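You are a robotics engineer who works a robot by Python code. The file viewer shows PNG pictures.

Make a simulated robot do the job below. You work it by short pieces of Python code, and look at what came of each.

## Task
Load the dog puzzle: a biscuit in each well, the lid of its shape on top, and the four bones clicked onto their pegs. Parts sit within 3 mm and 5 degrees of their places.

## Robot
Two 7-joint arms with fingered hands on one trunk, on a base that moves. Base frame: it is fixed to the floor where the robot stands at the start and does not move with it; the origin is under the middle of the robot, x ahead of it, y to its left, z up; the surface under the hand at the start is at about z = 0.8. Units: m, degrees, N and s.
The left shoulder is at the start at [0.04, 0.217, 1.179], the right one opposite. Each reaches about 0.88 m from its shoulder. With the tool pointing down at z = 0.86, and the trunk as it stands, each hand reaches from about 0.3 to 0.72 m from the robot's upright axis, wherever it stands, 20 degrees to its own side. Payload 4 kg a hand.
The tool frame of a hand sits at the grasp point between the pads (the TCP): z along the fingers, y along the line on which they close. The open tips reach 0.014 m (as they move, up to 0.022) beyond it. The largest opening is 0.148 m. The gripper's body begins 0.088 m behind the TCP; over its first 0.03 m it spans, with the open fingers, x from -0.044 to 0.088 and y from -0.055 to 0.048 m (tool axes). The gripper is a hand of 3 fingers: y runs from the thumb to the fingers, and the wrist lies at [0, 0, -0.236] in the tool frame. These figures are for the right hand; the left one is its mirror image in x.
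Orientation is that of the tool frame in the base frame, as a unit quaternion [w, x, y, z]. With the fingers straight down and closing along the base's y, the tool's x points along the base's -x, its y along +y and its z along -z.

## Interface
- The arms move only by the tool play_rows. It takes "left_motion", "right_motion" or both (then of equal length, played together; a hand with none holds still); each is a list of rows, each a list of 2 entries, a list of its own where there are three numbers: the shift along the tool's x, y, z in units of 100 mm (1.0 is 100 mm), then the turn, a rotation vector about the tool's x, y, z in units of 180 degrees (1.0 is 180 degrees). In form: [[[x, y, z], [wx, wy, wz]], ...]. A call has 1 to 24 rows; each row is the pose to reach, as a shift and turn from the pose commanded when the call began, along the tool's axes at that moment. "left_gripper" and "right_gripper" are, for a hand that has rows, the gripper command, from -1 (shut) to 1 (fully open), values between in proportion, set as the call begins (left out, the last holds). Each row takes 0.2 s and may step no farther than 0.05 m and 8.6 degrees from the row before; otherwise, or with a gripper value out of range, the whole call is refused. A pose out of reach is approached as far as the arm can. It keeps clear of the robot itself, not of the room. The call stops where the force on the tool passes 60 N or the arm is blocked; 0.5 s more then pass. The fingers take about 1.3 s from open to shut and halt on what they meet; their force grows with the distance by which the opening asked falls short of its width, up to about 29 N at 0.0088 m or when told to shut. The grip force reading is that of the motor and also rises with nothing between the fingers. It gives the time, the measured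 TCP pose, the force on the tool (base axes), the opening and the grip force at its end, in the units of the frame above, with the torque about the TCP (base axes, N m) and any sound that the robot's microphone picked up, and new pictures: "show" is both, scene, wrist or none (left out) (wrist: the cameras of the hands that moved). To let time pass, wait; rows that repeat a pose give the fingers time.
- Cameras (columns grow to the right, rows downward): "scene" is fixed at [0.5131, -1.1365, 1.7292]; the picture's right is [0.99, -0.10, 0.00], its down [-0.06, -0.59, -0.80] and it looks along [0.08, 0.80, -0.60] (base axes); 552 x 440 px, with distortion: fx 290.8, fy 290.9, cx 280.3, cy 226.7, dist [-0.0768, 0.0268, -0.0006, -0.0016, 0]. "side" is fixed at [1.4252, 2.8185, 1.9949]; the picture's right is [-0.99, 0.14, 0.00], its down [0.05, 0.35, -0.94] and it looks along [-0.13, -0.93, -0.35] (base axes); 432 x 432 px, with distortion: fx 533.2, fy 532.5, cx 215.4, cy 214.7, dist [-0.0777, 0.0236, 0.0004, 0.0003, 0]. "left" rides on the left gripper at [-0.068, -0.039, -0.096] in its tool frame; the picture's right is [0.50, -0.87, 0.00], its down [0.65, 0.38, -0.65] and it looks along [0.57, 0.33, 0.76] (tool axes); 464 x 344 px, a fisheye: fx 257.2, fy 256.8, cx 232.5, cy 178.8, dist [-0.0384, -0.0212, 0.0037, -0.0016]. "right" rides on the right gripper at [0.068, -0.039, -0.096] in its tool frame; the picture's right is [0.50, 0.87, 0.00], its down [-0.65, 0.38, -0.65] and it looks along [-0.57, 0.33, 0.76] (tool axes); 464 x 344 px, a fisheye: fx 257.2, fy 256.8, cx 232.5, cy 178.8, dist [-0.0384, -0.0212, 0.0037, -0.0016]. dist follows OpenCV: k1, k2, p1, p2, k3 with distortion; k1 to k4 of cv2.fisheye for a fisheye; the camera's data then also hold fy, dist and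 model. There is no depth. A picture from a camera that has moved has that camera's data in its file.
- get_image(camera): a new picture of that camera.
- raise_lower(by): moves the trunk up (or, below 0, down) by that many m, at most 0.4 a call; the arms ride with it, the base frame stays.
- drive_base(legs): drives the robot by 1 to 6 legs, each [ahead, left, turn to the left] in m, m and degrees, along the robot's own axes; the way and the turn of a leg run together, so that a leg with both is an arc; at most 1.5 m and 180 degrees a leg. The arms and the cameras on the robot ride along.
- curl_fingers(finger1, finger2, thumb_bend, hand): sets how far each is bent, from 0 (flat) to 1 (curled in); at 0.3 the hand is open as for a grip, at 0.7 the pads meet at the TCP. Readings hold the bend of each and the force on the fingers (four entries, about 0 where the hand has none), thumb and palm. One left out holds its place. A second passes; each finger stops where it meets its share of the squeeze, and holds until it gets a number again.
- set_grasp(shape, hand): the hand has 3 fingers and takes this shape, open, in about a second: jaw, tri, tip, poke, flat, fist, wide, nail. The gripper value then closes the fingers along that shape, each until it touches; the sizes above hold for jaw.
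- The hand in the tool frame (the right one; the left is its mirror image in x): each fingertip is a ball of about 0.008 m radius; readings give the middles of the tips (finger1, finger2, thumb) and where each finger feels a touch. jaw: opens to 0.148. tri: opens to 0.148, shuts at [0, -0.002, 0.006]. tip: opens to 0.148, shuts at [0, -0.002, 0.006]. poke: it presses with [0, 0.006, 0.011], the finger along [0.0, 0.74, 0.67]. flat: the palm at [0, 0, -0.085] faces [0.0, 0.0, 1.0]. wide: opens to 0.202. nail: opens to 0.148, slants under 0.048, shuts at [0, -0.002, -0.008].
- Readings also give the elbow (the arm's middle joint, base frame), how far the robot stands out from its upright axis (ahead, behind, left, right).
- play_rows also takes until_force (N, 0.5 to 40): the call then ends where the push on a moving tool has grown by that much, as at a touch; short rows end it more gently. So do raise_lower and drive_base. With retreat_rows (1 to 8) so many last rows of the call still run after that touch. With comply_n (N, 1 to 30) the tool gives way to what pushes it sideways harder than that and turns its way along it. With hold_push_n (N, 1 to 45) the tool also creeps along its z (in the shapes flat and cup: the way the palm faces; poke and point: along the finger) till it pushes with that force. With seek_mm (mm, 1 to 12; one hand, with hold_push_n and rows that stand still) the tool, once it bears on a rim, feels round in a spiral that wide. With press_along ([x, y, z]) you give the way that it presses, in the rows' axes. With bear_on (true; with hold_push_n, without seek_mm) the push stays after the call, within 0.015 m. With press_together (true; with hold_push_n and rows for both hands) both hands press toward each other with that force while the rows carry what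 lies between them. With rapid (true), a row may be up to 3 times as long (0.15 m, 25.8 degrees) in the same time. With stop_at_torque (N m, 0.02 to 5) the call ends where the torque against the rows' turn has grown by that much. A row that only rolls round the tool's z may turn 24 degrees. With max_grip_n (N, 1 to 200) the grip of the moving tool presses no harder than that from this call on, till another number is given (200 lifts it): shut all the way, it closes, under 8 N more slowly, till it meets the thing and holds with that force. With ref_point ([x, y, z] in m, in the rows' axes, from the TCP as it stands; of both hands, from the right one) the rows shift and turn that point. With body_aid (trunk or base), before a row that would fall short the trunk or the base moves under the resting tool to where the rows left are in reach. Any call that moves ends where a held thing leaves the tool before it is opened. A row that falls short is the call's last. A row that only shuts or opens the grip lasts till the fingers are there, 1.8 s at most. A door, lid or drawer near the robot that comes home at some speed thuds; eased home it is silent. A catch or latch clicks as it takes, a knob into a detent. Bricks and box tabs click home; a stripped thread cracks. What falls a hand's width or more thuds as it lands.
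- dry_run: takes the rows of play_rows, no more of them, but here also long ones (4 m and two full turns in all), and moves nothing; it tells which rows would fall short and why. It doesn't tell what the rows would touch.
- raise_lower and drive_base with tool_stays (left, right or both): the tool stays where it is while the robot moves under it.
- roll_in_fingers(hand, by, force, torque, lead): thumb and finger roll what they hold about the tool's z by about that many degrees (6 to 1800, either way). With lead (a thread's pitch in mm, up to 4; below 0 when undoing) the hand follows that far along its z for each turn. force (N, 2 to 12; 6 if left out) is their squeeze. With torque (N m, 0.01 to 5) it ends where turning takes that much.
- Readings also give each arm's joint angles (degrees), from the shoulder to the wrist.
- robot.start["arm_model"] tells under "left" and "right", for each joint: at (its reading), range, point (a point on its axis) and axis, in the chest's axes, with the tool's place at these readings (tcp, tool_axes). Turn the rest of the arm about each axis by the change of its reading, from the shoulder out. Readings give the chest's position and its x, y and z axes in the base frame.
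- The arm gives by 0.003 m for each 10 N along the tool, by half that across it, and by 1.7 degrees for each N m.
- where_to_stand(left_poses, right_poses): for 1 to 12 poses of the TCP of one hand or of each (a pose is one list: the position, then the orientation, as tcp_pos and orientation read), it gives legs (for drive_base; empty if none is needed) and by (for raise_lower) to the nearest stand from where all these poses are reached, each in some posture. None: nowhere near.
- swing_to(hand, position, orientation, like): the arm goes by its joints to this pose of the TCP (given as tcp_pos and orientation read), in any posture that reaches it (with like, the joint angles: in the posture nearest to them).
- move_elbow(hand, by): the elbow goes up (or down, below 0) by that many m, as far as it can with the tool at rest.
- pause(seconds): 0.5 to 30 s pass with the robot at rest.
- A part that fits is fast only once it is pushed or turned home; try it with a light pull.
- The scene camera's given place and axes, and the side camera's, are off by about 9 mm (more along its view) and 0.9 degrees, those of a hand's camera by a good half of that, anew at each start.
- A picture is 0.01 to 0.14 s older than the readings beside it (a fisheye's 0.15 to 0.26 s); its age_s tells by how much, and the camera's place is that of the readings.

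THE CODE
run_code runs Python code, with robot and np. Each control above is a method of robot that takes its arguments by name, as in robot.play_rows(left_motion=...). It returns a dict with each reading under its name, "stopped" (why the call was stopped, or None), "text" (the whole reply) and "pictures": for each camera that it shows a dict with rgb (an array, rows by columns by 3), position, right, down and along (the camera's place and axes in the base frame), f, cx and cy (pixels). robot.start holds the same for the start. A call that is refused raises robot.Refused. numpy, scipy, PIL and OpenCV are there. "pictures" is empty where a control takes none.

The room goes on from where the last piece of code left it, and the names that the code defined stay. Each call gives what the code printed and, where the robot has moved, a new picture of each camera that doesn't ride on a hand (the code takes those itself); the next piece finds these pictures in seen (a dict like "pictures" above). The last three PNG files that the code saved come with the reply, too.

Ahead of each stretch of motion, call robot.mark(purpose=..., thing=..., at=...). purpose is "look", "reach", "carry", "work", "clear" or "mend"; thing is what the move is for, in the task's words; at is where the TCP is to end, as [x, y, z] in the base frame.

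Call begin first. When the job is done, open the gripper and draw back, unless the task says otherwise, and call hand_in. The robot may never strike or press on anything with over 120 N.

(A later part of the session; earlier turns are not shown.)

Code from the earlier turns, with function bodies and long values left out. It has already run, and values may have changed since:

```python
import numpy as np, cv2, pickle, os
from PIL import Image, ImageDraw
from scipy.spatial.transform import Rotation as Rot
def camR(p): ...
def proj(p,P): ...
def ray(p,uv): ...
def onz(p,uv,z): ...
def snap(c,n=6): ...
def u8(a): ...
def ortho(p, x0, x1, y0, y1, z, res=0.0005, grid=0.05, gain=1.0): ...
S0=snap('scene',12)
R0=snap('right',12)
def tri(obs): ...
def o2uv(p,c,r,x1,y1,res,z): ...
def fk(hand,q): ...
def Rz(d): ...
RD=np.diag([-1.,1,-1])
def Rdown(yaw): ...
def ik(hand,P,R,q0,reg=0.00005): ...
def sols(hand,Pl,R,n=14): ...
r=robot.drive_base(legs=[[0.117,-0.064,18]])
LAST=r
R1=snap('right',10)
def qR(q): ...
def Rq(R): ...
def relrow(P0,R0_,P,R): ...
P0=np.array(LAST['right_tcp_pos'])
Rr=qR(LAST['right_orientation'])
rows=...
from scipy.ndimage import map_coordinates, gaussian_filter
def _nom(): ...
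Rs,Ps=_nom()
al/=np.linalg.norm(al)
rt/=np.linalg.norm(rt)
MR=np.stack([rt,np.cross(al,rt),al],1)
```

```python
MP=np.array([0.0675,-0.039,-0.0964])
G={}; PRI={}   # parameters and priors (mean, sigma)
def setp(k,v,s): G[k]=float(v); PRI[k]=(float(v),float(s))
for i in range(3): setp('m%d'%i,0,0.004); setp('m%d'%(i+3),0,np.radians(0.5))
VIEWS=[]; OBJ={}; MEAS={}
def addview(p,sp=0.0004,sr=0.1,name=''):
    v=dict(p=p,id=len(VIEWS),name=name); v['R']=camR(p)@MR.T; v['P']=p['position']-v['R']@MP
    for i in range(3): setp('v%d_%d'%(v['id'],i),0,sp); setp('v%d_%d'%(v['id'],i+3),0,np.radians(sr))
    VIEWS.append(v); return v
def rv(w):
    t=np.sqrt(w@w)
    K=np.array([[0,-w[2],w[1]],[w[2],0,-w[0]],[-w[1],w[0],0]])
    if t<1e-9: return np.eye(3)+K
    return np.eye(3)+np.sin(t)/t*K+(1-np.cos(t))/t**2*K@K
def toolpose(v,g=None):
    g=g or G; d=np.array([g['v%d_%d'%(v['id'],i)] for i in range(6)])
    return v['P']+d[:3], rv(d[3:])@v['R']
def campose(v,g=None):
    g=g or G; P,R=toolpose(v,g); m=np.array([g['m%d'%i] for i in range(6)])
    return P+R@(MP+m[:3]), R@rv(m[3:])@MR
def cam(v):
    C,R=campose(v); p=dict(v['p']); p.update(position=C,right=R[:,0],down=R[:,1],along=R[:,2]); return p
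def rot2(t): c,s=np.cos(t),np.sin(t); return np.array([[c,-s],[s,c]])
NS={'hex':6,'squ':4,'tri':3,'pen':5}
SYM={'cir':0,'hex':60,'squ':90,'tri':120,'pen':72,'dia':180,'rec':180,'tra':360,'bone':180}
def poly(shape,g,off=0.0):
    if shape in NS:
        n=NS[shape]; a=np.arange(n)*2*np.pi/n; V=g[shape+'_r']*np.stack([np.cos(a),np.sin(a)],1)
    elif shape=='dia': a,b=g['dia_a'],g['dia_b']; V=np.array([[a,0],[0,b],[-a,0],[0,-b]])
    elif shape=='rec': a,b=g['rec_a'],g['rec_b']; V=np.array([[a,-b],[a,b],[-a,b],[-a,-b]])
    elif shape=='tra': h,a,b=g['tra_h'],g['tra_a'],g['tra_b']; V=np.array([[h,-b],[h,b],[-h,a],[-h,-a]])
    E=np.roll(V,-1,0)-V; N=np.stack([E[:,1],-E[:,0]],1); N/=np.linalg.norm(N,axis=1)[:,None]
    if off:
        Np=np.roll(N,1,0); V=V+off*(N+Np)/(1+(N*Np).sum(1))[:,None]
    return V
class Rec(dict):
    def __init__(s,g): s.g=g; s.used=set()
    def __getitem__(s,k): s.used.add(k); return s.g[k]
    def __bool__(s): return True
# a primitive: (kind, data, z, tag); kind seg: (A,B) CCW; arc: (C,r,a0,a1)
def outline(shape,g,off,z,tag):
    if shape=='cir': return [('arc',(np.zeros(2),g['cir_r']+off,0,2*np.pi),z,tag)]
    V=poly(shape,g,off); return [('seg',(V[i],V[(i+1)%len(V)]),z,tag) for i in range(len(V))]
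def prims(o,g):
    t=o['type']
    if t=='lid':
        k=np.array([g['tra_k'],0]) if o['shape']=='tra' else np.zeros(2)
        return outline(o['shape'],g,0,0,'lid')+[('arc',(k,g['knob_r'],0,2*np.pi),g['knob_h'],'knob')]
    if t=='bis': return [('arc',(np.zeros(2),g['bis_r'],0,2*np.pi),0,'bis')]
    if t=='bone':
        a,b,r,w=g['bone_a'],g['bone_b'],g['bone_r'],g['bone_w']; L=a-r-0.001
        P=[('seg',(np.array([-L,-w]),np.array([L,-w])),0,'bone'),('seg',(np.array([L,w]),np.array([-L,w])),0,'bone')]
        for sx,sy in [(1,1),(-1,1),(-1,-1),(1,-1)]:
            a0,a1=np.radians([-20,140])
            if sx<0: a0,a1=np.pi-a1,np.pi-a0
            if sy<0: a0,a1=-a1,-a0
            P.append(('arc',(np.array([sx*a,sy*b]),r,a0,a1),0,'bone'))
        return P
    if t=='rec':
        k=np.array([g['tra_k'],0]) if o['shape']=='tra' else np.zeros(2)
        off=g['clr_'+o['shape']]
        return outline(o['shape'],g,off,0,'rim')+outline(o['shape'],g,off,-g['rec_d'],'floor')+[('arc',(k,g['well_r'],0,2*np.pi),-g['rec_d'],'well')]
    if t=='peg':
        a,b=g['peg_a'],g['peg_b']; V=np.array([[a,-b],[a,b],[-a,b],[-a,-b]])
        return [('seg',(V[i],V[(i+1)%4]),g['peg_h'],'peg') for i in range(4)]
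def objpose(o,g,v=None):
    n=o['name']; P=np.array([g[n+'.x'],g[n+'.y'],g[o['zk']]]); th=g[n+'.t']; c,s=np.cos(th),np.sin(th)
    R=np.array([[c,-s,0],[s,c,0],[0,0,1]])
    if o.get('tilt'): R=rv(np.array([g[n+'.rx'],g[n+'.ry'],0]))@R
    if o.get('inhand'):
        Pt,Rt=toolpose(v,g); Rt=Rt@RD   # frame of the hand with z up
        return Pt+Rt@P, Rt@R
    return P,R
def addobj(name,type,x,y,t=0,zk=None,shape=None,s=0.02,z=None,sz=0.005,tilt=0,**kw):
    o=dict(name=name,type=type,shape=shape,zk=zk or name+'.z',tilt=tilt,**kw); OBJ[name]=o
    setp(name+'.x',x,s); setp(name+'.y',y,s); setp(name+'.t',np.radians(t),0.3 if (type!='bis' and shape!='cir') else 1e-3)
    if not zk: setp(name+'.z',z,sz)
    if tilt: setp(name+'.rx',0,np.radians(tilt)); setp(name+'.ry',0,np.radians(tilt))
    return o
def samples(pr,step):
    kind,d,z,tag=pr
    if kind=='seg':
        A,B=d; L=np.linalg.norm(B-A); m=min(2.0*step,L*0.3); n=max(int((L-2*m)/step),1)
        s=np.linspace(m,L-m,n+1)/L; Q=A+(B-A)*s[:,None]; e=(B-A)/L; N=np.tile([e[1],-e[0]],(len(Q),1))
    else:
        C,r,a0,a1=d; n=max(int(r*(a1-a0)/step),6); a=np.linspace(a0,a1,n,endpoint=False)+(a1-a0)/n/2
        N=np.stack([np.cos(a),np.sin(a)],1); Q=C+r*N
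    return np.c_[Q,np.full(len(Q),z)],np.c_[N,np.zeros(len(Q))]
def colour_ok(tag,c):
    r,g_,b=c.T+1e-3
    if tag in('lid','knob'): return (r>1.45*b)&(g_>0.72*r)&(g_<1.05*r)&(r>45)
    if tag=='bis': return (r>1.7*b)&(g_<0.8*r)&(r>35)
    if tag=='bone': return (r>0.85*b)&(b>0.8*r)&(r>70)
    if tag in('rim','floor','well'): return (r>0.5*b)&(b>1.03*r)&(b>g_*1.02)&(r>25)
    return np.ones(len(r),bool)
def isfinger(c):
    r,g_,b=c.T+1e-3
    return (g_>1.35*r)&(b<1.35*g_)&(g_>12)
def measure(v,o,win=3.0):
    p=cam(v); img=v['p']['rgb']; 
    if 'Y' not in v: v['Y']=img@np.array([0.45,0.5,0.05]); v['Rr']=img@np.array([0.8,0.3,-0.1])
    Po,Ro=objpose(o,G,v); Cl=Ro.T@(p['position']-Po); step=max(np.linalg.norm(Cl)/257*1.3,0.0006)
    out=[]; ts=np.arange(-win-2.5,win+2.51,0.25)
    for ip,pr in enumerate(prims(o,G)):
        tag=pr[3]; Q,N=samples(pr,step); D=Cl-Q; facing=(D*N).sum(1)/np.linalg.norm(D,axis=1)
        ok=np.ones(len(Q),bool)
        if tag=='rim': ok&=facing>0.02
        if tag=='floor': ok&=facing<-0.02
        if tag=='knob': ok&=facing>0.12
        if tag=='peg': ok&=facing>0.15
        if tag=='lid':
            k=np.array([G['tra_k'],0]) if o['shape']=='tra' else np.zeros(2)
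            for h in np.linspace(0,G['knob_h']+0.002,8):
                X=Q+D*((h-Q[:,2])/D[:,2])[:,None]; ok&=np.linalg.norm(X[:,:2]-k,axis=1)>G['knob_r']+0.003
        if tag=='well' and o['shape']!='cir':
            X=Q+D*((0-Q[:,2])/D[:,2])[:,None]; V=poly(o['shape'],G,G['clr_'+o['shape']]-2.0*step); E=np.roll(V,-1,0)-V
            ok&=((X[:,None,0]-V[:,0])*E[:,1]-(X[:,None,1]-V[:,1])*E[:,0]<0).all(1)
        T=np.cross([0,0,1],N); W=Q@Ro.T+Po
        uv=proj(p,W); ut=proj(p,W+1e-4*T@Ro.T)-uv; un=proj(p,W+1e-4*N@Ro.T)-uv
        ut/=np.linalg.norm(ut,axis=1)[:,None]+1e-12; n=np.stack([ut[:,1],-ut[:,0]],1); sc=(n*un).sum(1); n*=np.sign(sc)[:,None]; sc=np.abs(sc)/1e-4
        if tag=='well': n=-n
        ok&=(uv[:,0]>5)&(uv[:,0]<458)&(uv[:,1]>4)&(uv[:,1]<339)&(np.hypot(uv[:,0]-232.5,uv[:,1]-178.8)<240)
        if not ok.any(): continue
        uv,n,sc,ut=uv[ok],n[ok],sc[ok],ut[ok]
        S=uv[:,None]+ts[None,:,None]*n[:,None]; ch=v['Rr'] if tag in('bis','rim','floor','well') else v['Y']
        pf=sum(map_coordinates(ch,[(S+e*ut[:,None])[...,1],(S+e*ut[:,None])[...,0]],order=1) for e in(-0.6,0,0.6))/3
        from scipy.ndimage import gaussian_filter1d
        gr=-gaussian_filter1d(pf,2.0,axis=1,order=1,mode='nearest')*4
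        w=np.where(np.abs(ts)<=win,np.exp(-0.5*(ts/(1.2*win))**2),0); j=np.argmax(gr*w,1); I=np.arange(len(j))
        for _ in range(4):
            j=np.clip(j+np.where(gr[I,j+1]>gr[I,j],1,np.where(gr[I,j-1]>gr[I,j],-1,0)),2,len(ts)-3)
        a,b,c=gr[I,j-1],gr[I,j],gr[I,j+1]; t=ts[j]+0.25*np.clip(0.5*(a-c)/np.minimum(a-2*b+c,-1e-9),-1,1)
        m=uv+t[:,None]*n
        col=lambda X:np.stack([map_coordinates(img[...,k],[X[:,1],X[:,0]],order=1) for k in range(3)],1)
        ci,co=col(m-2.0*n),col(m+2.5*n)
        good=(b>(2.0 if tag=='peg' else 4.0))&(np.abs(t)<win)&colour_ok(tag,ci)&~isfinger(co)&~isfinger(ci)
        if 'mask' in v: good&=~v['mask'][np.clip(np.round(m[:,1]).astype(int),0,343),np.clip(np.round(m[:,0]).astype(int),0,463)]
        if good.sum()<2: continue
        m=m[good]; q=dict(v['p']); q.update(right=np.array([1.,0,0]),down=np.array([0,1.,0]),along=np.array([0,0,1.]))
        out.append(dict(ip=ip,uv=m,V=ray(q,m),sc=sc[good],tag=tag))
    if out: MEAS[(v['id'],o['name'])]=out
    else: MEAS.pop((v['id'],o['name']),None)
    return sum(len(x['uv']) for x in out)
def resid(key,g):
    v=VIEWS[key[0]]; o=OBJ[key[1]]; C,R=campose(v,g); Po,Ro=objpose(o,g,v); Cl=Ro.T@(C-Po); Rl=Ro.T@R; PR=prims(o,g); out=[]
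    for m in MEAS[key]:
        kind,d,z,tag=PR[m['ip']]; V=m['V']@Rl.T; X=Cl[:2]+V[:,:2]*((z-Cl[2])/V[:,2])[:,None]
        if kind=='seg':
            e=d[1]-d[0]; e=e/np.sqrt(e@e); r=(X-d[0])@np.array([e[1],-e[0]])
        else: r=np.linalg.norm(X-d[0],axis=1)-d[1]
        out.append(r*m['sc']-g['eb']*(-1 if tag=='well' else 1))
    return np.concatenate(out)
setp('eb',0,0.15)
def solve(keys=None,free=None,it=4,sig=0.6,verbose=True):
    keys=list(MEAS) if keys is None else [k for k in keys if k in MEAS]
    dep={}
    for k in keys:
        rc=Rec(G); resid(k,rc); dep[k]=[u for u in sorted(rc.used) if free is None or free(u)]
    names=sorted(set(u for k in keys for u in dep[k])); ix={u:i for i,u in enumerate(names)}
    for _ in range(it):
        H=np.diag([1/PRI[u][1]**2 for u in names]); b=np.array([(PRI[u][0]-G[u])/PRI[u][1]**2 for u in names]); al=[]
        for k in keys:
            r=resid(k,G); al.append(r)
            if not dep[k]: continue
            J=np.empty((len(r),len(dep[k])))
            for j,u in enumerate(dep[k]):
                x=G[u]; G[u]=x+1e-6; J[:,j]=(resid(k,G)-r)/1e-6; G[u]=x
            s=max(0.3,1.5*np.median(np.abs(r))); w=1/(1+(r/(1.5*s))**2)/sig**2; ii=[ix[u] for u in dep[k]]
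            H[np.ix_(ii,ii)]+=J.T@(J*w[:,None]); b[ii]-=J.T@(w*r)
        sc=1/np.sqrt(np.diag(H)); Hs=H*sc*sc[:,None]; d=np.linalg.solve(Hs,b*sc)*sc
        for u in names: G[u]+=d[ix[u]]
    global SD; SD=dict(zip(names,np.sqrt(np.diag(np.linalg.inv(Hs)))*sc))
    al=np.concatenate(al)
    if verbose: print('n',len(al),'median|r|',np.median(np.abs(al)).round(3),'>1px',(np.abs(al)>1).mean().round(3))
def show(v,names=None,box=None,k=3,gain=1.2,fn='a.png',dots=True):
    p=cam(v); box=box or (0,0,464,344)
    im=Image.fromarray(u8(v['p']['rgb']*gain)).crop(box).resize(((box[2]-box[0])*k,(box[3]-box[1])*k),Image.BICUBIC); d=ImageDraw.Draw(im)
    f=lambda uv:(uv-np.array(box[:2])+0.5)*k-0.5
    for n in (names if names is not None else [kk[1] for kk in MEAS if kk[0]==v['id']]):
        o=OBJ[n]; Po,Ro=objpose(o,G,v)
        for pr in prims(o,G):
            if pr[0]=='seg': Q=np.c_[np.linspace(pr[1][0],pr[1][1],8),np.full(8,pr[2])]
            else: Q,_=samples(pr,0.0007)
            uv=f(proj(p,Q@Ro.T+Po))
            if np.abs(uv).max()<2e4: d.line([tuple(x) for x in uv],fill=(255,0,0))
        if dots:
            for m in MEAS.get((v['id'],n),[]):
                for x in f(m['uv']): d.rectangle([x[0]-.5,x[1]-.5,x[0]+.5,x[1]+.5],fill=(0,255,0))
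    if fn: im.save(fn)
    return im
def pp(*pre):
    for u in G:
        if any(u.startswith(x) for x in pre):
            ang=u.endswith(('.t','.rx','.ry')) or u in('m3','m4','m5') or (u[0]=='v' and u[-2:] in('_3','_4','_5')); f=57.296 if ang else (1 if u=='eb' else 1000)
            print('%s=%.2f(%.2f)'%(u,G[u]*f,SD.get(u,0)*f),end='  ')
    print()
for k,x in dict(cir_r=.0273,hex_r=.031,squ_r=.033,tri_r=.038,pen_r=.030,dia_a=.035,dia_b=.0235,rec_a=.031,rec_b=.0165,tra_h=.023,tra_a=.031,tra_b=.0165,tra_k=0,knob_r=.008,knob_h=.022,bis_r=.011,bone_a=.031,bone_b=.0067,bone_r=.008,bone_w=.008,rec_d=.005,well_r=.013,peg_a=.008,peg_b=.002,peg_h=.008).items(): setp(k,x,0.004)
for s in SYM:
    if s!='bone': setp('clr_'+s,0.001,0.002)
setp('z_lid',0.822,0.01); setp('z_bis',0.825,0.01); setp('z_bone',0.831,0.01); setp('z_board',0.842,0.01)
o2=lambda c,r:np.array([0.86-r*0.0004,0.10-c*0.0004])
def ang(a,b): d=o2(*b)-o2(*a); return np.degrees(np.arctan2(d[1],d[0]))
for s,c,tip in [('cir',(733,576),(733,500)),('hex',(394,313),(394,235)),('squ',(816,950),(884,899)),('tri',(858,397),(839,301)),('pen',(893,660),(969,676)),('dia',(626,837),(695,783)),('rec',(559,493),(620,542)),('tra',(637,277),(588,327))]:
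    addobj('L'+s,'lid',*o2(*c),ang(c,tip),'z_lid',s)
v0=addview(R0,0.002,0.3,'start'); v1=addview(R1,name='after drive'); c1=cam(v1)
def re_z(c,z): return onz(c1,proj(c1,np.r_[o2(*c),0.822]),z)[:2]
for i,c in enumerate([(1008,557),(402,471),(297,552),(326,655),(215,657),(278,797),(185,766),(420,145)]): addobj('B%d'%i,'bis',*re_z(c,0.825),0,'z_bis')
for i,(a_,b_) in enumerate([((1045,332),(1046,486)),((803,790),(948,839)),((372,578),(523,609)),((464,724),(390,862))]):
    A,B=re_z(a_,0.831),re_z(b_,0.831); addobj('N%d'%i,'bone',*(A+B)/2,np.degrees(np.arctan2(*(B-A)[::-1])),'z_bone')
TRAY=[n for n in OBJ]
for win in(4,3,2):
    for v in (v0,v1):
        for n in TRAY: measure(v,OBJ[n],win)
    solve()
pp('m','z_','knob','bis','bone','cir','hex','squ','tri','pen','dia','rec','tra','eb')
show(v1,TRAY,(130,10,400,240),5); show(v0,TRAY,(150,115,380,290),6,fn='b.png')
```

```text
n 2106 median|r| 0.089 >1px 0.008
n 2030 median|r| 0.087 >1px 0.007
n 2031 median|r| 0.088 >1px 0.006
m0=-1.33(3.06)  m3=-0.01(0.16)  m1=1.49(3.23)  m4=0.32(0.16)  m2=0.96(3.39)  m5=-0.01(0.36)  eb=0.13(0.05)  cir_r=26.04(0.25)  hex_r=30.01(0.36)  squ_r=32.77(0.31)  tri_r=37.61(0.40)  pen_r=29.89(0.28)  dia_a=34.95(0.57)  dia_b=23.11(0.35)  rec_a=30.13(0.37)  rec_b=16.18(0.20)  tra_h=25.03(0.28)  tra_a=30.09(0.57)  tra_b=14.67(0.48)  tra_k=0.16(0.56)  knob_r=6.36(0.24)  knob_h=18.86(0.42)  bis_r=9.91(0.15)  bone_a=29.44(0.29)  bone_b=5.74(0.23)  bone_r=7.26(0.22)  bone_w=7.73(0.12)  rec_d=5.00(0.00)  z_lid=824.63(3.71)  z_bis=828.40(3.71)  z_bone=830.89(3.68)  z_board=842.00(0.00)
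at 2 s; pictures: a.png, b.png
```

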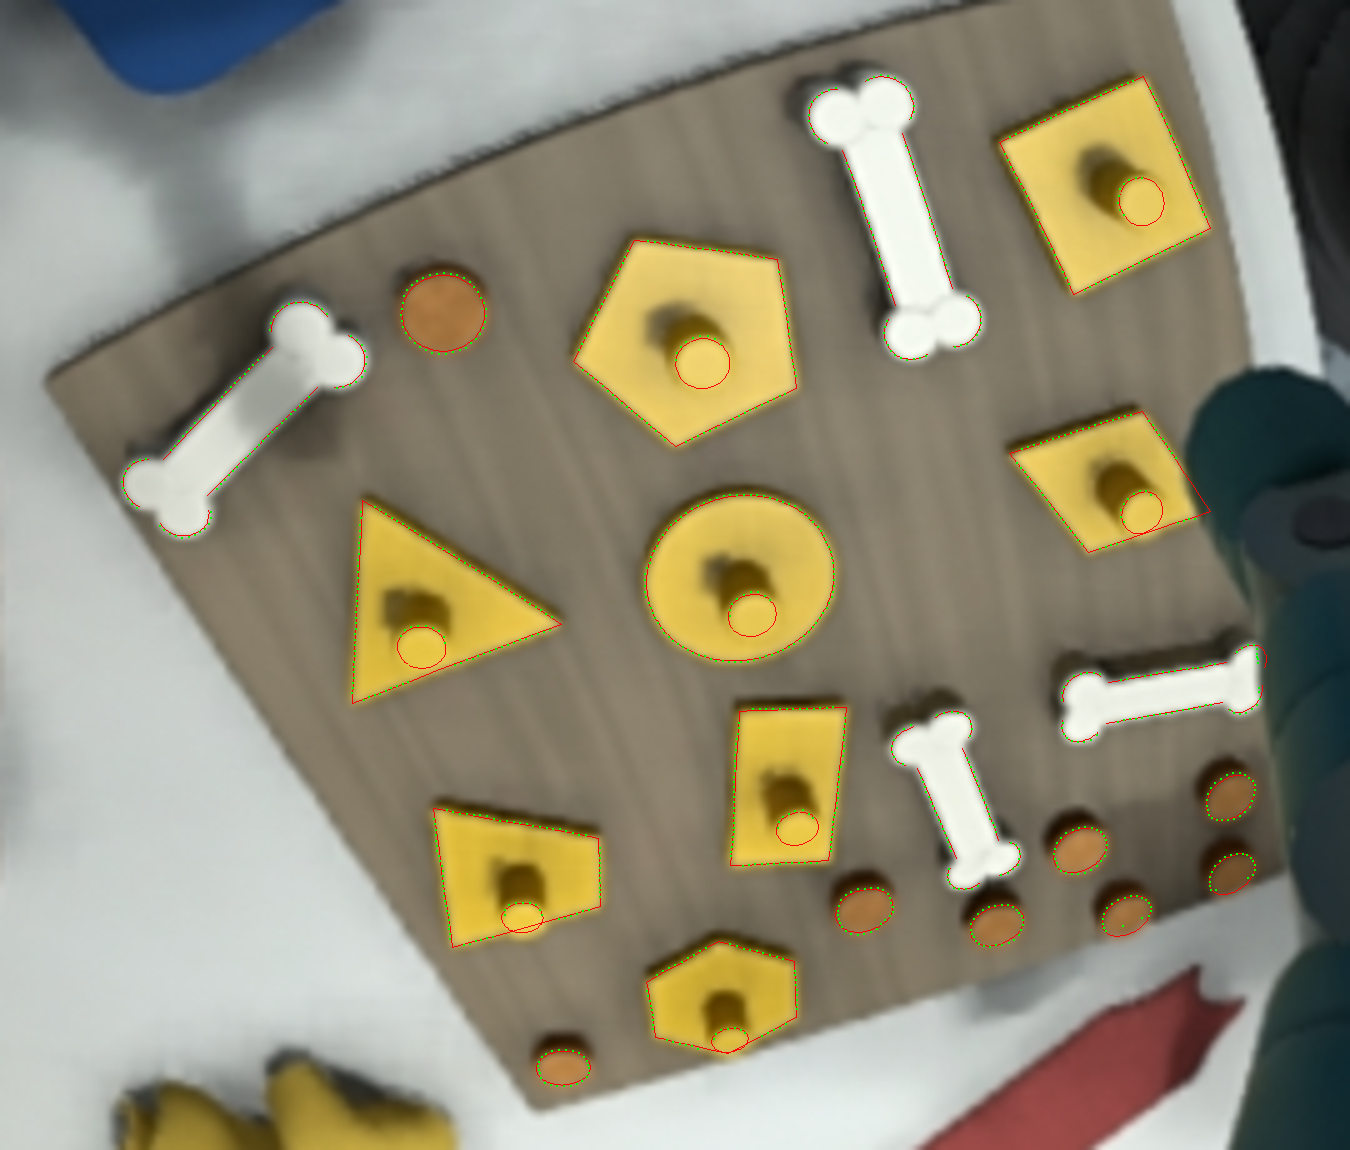

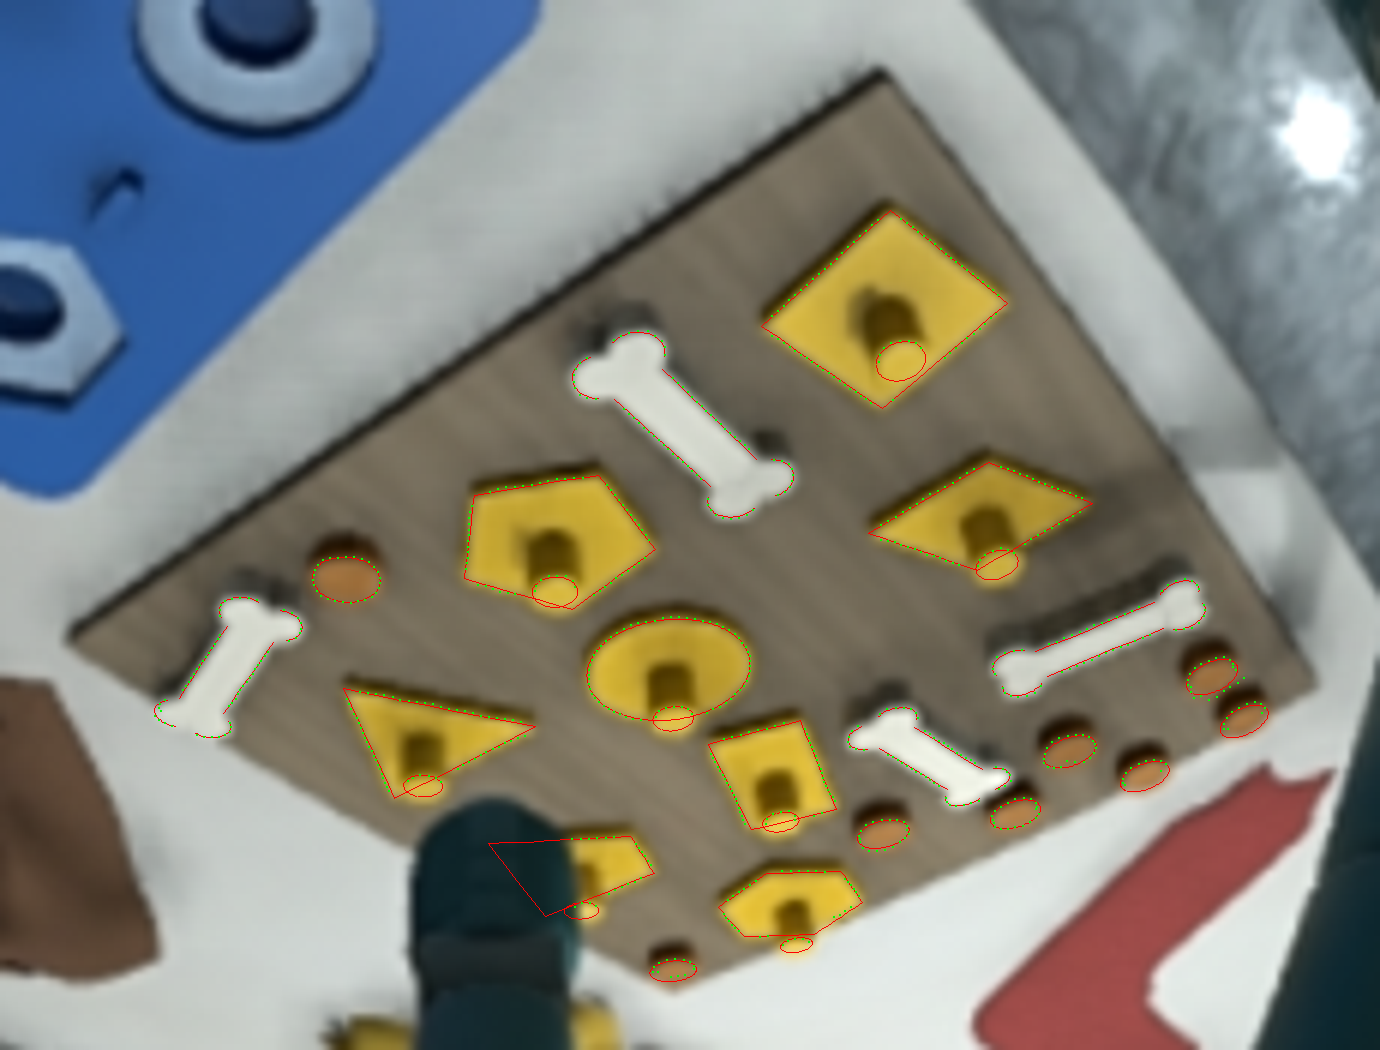

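```python
c0=cam(v0)
def b2(c,r,z=0.84): return onz(c0,o2uv(R0,c,r,0.8,0.15,0.0006,0.81),z)[:2]
for s,c,tip in [('cir',(918,510),None),('hex',(957,322),(966,268)),('squ',(1061,538),(1112,503)),('dia',(1099,350),(1112,288)),('tri',(1204,565),(1217,498)),('rec',(1346,597),(1357,542))]:
    C=b2(*c); t=0 if tip is None else np.degrees(np.arctan2(*(b2(*tip)-C)[::-1]))
    addobj('R'+s,'rec',*C,t,'z_board',s)
ex=np.array([G['Rhex.x']-G['Rcir.x'],G['Rhex.y']-G['Rcir.y']])
addobj('Rpen','rec',G['Rtri.x']+ex[0],G['Rtri.y']+ex[1],-10+90,'z_board','pen')
addobj('Rtra','rec',G['Rrec.x']+ex[0],G['Rrec.y']+ex[1],-10,'z_board','tra')
BOARD=['Rcir','Rhex','Rsqu','Rdia','Rtri','Rpen','Rrec','Rtra']
setp('z_board',0.84,0.003)
for win in(5,4,3,2):
    for n in BOARD:
        if n!='Rpen': measure(v0,OBJ[n],win)
    solve()
pp('R','z_','clr','rec_d','well')
show(v0,BOARD,(10,0,260,210),6)
ortho(S0,0.36,0.66,-0.75,-0.33,0.838,res=0.0003,gain=1.6).save('b.png')
def chest(r): return np.array(r['chest position']),np.array(r['chest axes']).T
Cc,Rc=chest(LAST)
for P,y in [((0.635,-0.303,0.95),140),((0.635,-0.303,0.95),20),((0.8,-0.07,0.83),80),((0.55,0.03,0.83),80),((0.43,-0.65,0.85),80),((0.48,-0.22,0.9),80)]:
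    q,e=ik('right',Rc.T@(np.array(P)-Cc),Rc.T@Rdown(y),np.array([85,50,-105,110,-120,80,140-y]))
    print(P,y,q.round(),round(e,4),(Rc@fk('right',q)[2][3]+Cc).round(2))
```

```text
n 2891 median|r| 0.086 >1px 0.005
n 2863 median|r| 0.087 >1px 0.005
n 2864 median|r| 0.087 >1px 0.005
n 2864 median|r| 0.087 >1px 0.005
rec_d=6.38(0.33)  well_r=12.90(0.19)  clr_cir=0.21(0.35)  clr_hex=0.33(0.40)  clr_squ=0.34(0.33)  clr_tri=0.13(0.28)  clr_pen=1.00(0.00)  clr_dia=0.28(0.30)  clr_rec=0.39(0.35)  clr_tra=0.27(0.38)  z_lid=825.28(3.21)  z_bis=829.03(3.21)  z_bone=831.50(3.19)  z_board=839.91(2.71)  Rcir.x=479.18(3.32)  Rcir.y=-401.41(3.14)  Rcir.t=0.00(0.06)  Rhex.x=581.24(4.00)  Rhex.y=-422.35(3.16)  Rhex.t=-11.01(1.17)  Rsqu.x=463.48(3.44)  Rsqu.y=-478.60(3.30)  Rsqu.t=-56.33(0.60)  Rdia.x=565.49(4.05)  Rdia.y=-499.67(3.39)  Rdia.t=-11.42(0.62)  Rtri.x=447.59(3.63)  Rtri.y=-556.43(3.73)  Rtri.t=-11.48(0.47)  Rrec.x=432.10(3.89)  Rrec.y=-633.63(4.34)  Rrec.t=-11.80(0.74)  Rpen.x=550.25(0.00)  Rpen.y=-578.31(0.00)  Rpen.t=80.00(0.00)  Rtra.x=534.35(4.33)  Rtra.y=-654.51(4.50)  Rtra.t=-11.40(0.76)  
(0.635, -0.303, 0.95) 140 [ 104.   73. -106.  113. -120.  104.  -25.] 0.0 [ 0.46 -0.52  1.2 ]
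(0.635, -0.303, 0.95) 20 [ 104.   73. -106.  113. -120.  104.   95.] 0.0 [ 0.46 -0.52  1.2 ]
(0.8, -0.07, 0.83) 80 [  84.   23. -103.   52. -110.   88.   30.] 0.0 [ 0.59 -0.24  1.14]
(0.55, 0.03, 0.83) 80 [  84.   22. -104.  108. -128.   92.   88.] 0.0 [ 0.59 -0.24  1.13]
(0.43, -0.65, 0.85) 80 [  75.  120. -104.   99. -107.   73.  -15.] 0.0 [ 0.19 -0.6   1.21]
(0.48, -0.22, 0.9) 80 [ 124.   55. -147.  144. -119.   69.   90.] 0.0107 [ 0.51 -0.46  1.28]
at 2 s; pictures: a.png, b.png
```

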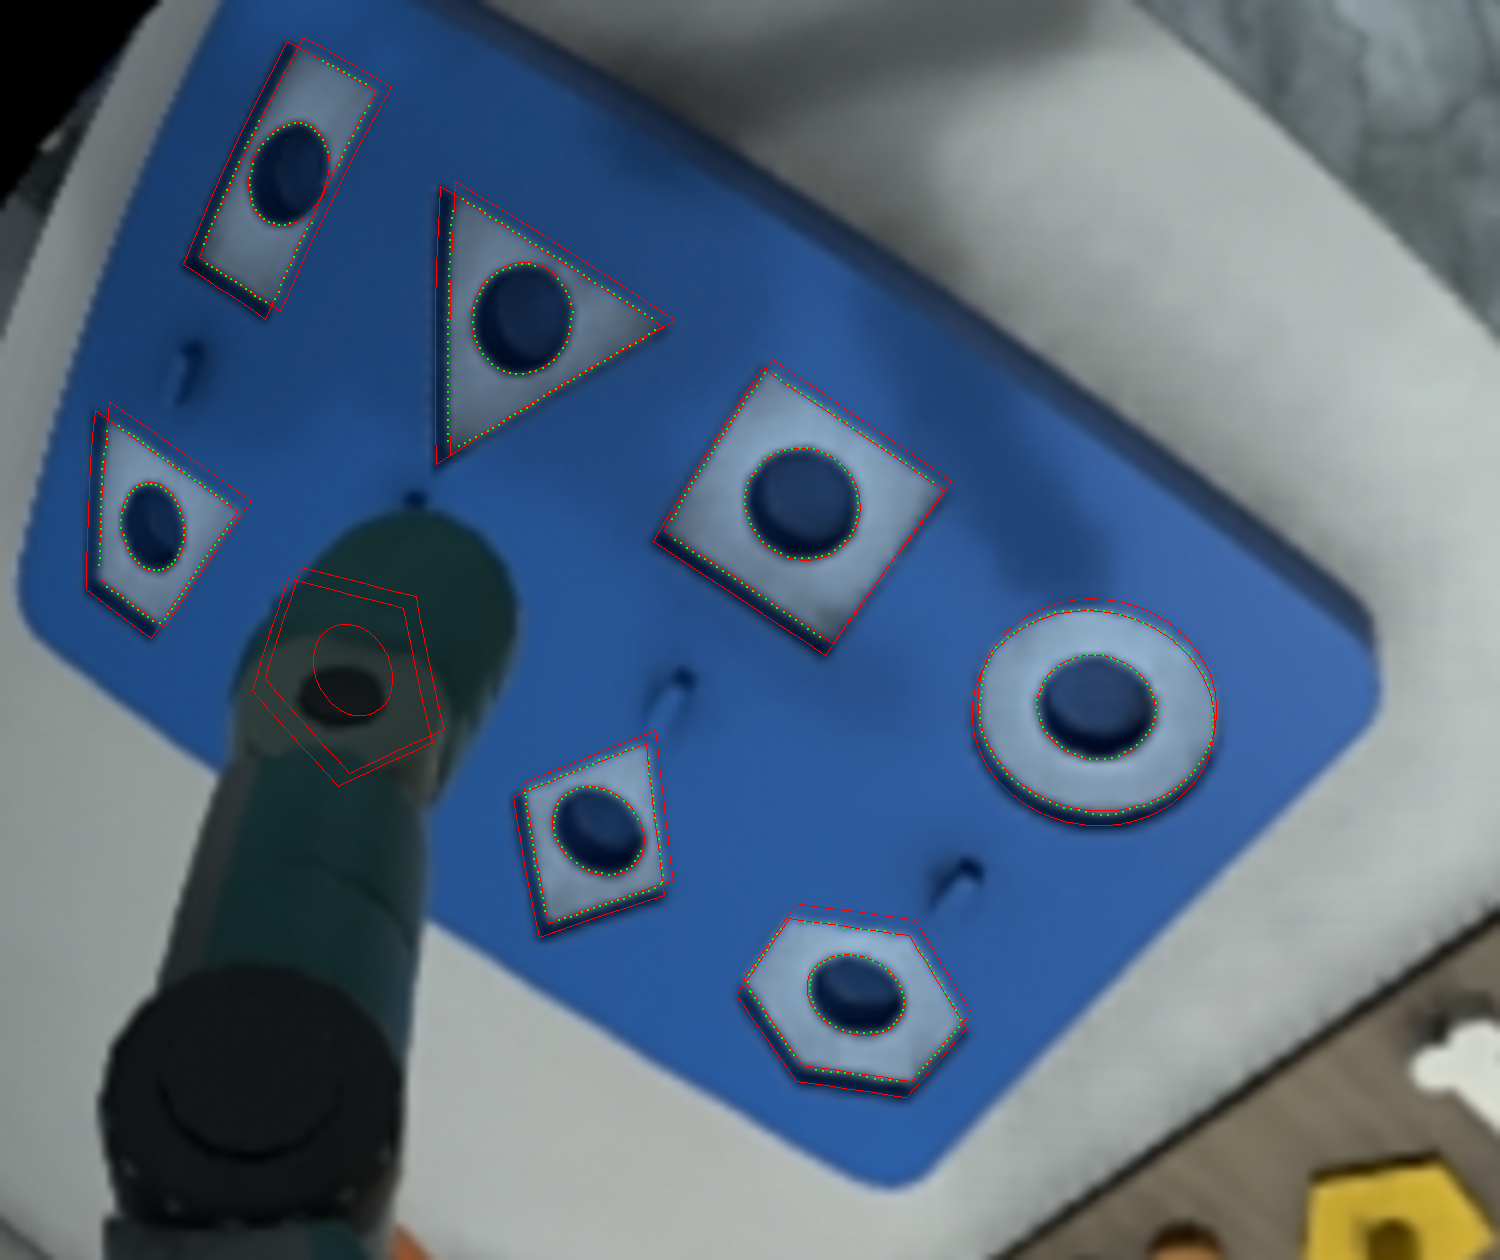

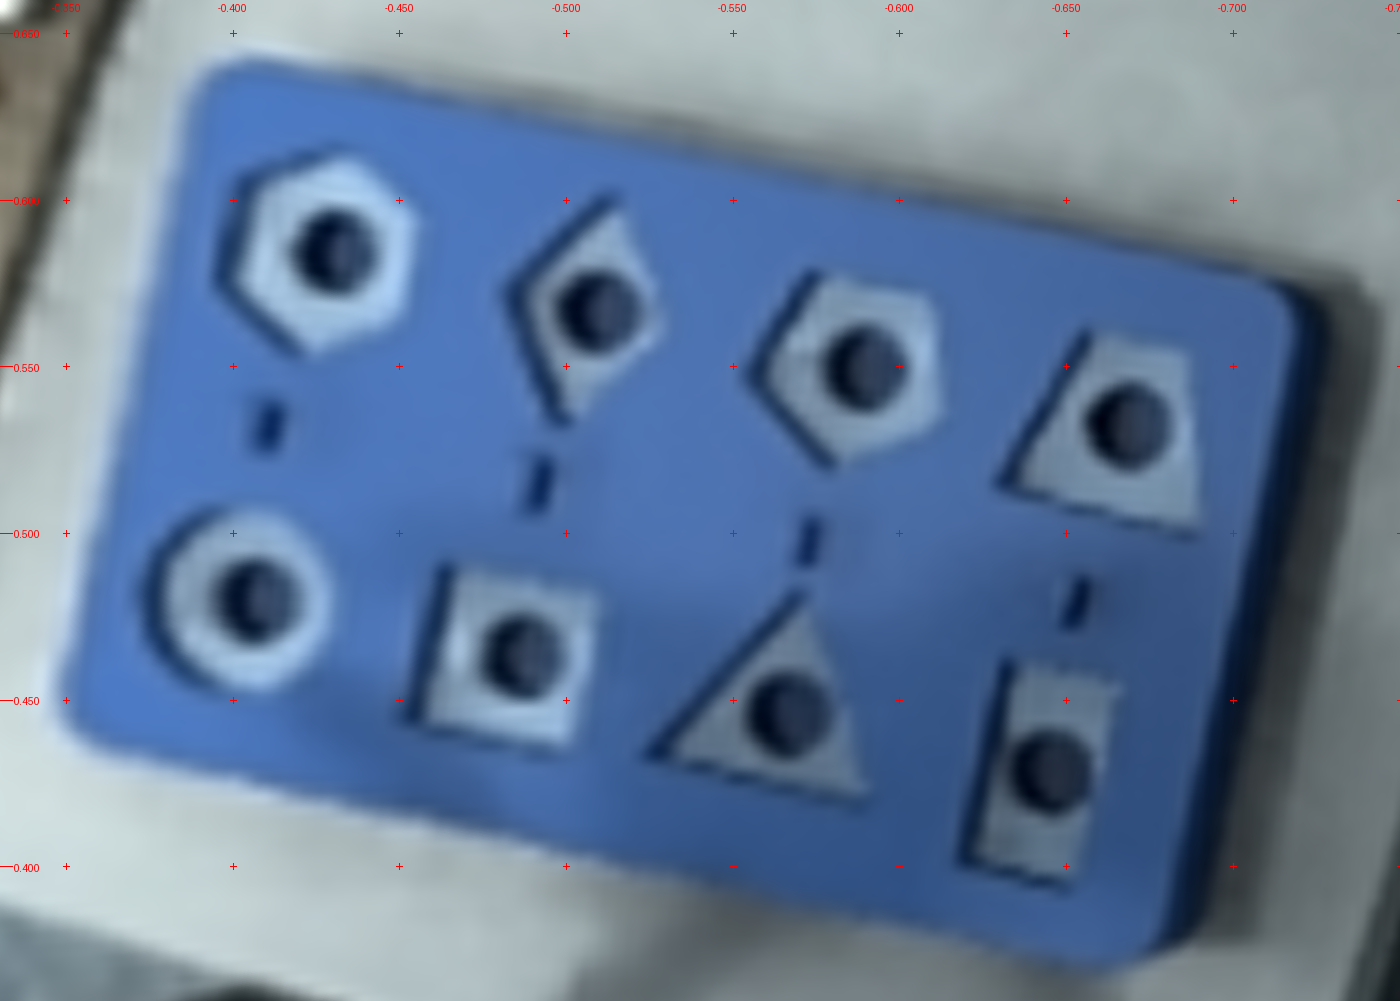

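```python
G['Rpen.t']=np.radians(168.5); PRI['Rpen.t']=(G['Rpen.t'],0.3)
def gw(w): return float(np.clip(-1+2*w/0.148,-1,1))
def yaw_of(R): M=R@RD; return np.degrees(np.arctan2(M[1,0]-M[0,1],M[0,0]+M[1,1]))
def cur(hand='right'): return np.array(LAST[hand+'_tcp_pos']),qR(LAST[hand+'_orientation'])
def brief(r):
    for k in ['stopped','time_s','right_tcp_pos','right_ft_force','right_moment','right_width','right_gripper_force','right_finger forces','right_fingertips','right_joint angles']:
        print(k.replace('right_',''),r.get(k),end='; ')
    print('yaw %.2f'%yaw_of(qR(r['right_orientation'])),'chest z',r['chest position'][2])
    known=set(robot.start.keys())
    for l in r['text'].split('\n'):
        if l.split(':')[0] not in known: print('   >',l)
def chaikin(W,rad):
    W=[np.array(w,float) for w in W]; out=[W[0]]
    for i in range(1,len(W)-1):
        a,b,c=W[i-1],W[i],W[i+1]; la,lc=np.linalg.norm(a-b),np.linalg.norm(c-b)
        ra=min(rad,la*(0.5 if i>1 else 0.7)); rc=min(rad,lc*(0.5 if i<len(W)-2 else 0.7))
        A=b+(a-b)*ra/la; C=b+(c-b)*rc/lc
        for t in np.linspace(0,1,12): out.append((1-t)**2*A+2*t*(1-t)*b+t*t*C)
    out.append(W[-1]); return np.array(out)
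def plan(P0,R0_,way,R1_,dyaw=None,vmax=0.045,n=None,rad=0.04,rot=(0.0,1.0),nmin=2):
    C=chaikin([P0]+list(way),rad); s=np.r_[0,np.cumsum(np.linalg.norm(np.diff(C,axis=0),axis=1))]; L=max(s[-1],1e-9)
    if dyaw is None: dyaw=(yaw_of(R1_)-yaw_of(R0_)+180)%360-180
    rest=Rot.from_matrix((Rz(dyaw)@R0_).T@R1_).as_rotvec()
    def prof(t,a=0.28):
        t=np.clip(t,0,1); return np.where(t<a,t*t/(2*a*(1-a)),np.where(t>1-a,1-(1-t)**2/(2*a*(1-a)),(t-a/2)/(1-a)))
    for N in ([n] if n else range(nmin,60)):
        t=np.arange(N+1)/N; u=prof(t); w=prof((t-rot[0])/(rot[1]-rot[0]),0.2)
        if n or (np.diff(u).max()*L<=vmax and np.diff(w).max()*np.hypot(dyaw,np.degrees(np.linalg.norm(rest)))<=8.3): break
    Ps=np.stack([np.interp(u*L,s,C[:,k]) for k in range(3)],1)
    return [relrow(P0,R0_,Ps[i],Rz(dyaw*w[i])@R0_@rv(rest*w[i])) for i in range(1,N+1)]
LOG=[]
def play(rows,**kw):
    global LAST
    r=robot.play_rows(right_motion=rows,**kw); LAST=r; LOG.append(r); brief(r); return r
def xy(n): return np.array([G[n+'.x'],G[n+'.y']])
P0,Rr=cur(); Pl,Rl=cur('left')
tgt=np.r_[xy('B0'),0.90]; print(tgt)
lrows=plan(Pl,Rl,[[0.44,0.36,1.138]],Rl)
rrows=plan(P0,Rr,[tgt],Rdown(20),n=len(lrows)); print(len(rrows))
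print(robot.dry_run(left_motion=lrows,right_motion=rrows)['text'])
robot.mark(purpose='reach',thing='biscuit',at=[float(x) for x in tgt])
r=play(rrows,left_motion=lrows,right_gripper=gw(0.032))
v=addview(snap('right',8),name='B0 hover')
show(v,TRAY)
```

```text
[ 0.63424078 -0.30285044  0.9       ]
9
every row is in reach
left fingertips at the last pose, as now bent (base frame): [[0.494, 0.422, 1.132], [0.359, 0.378, 1.132], [0.464, 0.283, 1.132]]
right fingertips at the last pose, as now bent (base frame): [[0.553, -0.288, 0.895], [0.686, -0.24, 0.895], [0.662, -0.379, 0.895]]
stopped None; time_s 5.4; tcp_pos [0.6332, -0.3003, 0.9008]; ft_force [0.3, 0.0, 0.1]; moment [0.02, 0.01, 0.03]; width 0.0324; gripper_force 0.1; finger forces [0.0, 0.1, 0.0, 0.0, 0.0, 0.1]; fingertips [[0.0198, 0.0122, 0.0047], [-0.0207, 0.0121, 0.0045], [-0.0003, -0.0246, 0.0057]]; joint angles [-43.9, 126.5, 13.3, 114.1, -91.9, 55.7, 111.2]; yaw 19.70 chest z 1.1791
   > left joints allow a turn about the tool's z of: [90.0, -270.0]
   > right joints allow a turn about the tool's z of: [60.0, -280.0]
at 5 s; pictures: scene, side, a.png
```

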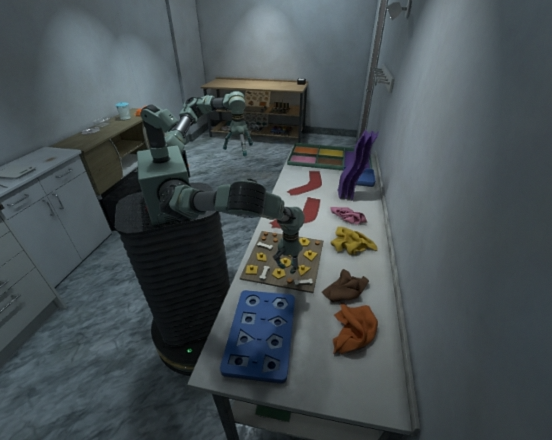

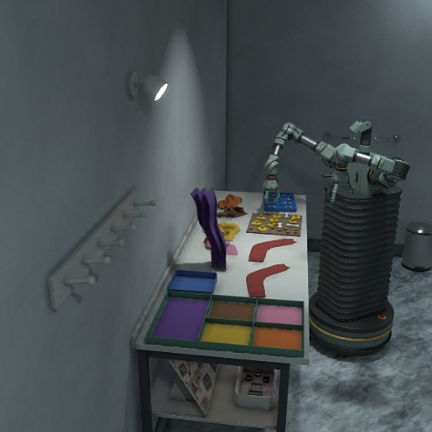

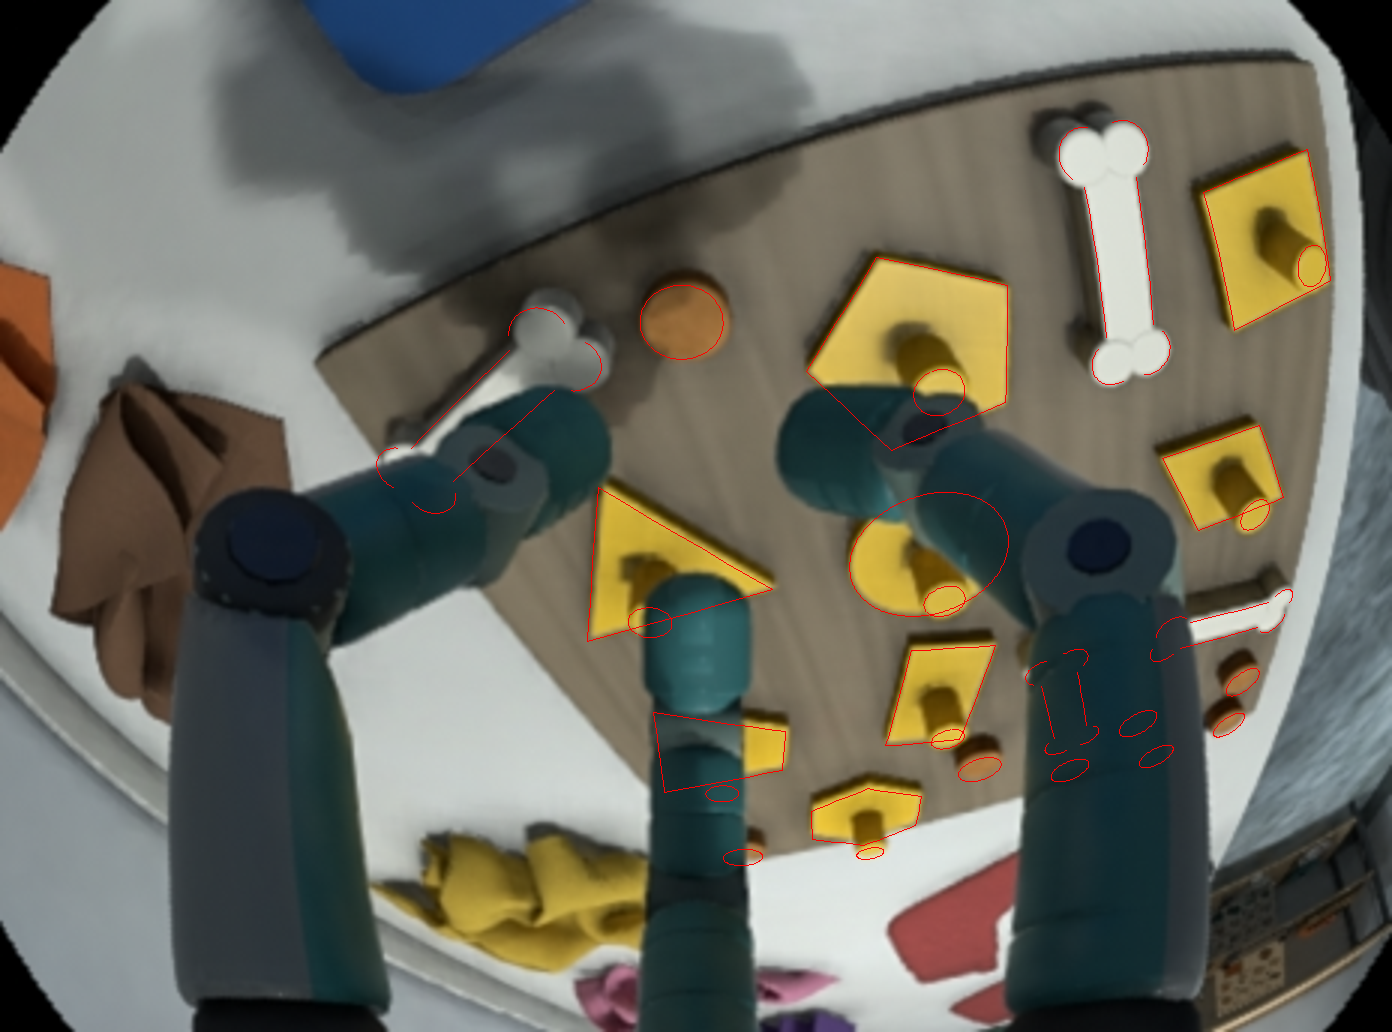

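```python
v2=v; v2['tips']=np.array(LAST['right_fingertips']); v1['tips']=np.array(robot.start['right_fingertips'])
for win in (3,2):
    for n in TRAY: measure(v2,OBJ[n],win)
    solve()
pp('m','v0','v1','v2','z_','B0','knob','bis','bone','eb')
def showtips(v,box,k=6,fn='a.png',r=0.008):
    im=show(v,[],box,k,gain=1.6,fn=None); d=ImageDraw.Draw(im); p=cam(v); P,R=toolpose(v)
    for t in v['tips']:
        C=P+R@t; w=C-p['position']; D=np.linalg.norm(w); w/=D; a=np.cross(w,[0,0,1.]); a/=np.linalg.norm(a); b=np.cross(w,a); an=np.linspace(0,2*np.pi,60); s=r/D
        X=p['position']+w*np.sqrt(1-s*s)+s*(np.cos(an)[:,None]*a+np.sin(an)[:,None]*b)
        d.line([tuple(x) for x in (proj(p,X)-np.array(box[:2])+0.5)*k-0.5],fill=(255,0,0))
    im.save(fn)
showtips(v2,(130,80,340,250),7); showtips(v1,(30,70,430,290),4,'b.png')
```

```text
n 4052 median|r| 0.097 >1px 0.005
n 4079 median|r| 0.096 >1px 0.006
m0=-0.35(2.77)  m3=-0.16(0.10)  m1=-1.15(2.63)  m4=0.18(0.10)  m2=-1.00(2.90)  m5=-0.15(0.34)  eb=0.05(0.04)  knob_r=6.74(0.16)  knob_h=19.28(0.23)  bis_r=10.46(0.08)  bone_a=29.79(0.15)  bone_b=5.88(0.14)  bone_r=7.53(0.13)  bone_w=7.84(0.07)  z_lid=823.30(2.93)  z_bis=827.08(2.94)  z_bone=829.70(2.93)  z_board=839.18(2.69)  v0_0=-1.03(1.21)  v0_3=-0.06(0.10)  v0_1=-0.27(1.41)  v0_4=0.01(0.11)  v0_2=0.71(0.71)  v0_5=0.01(0.09)  v1_0=-0.04(0.32)  v1_3=-0.01(0.08)  v1_1=0.52(0.32)  v1_4=0.15(0.08)  v1_2=-0.46(0.37)  v1_5=-0.02(0.07)  B0.x=635.39(2.67)  B0.y=-303.76(2.64)  B0.t=-0.00(0.06)  v2_0=0.09(0.32)  v2_3=0.02(0.07)  v2_1=-0.50(0.32)  v2_4=-0.14(0.07)  v2_2=0.44(0.37)  v2_5=0.02(0.07)
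at 5 s; pictures: a.png, b.png
```

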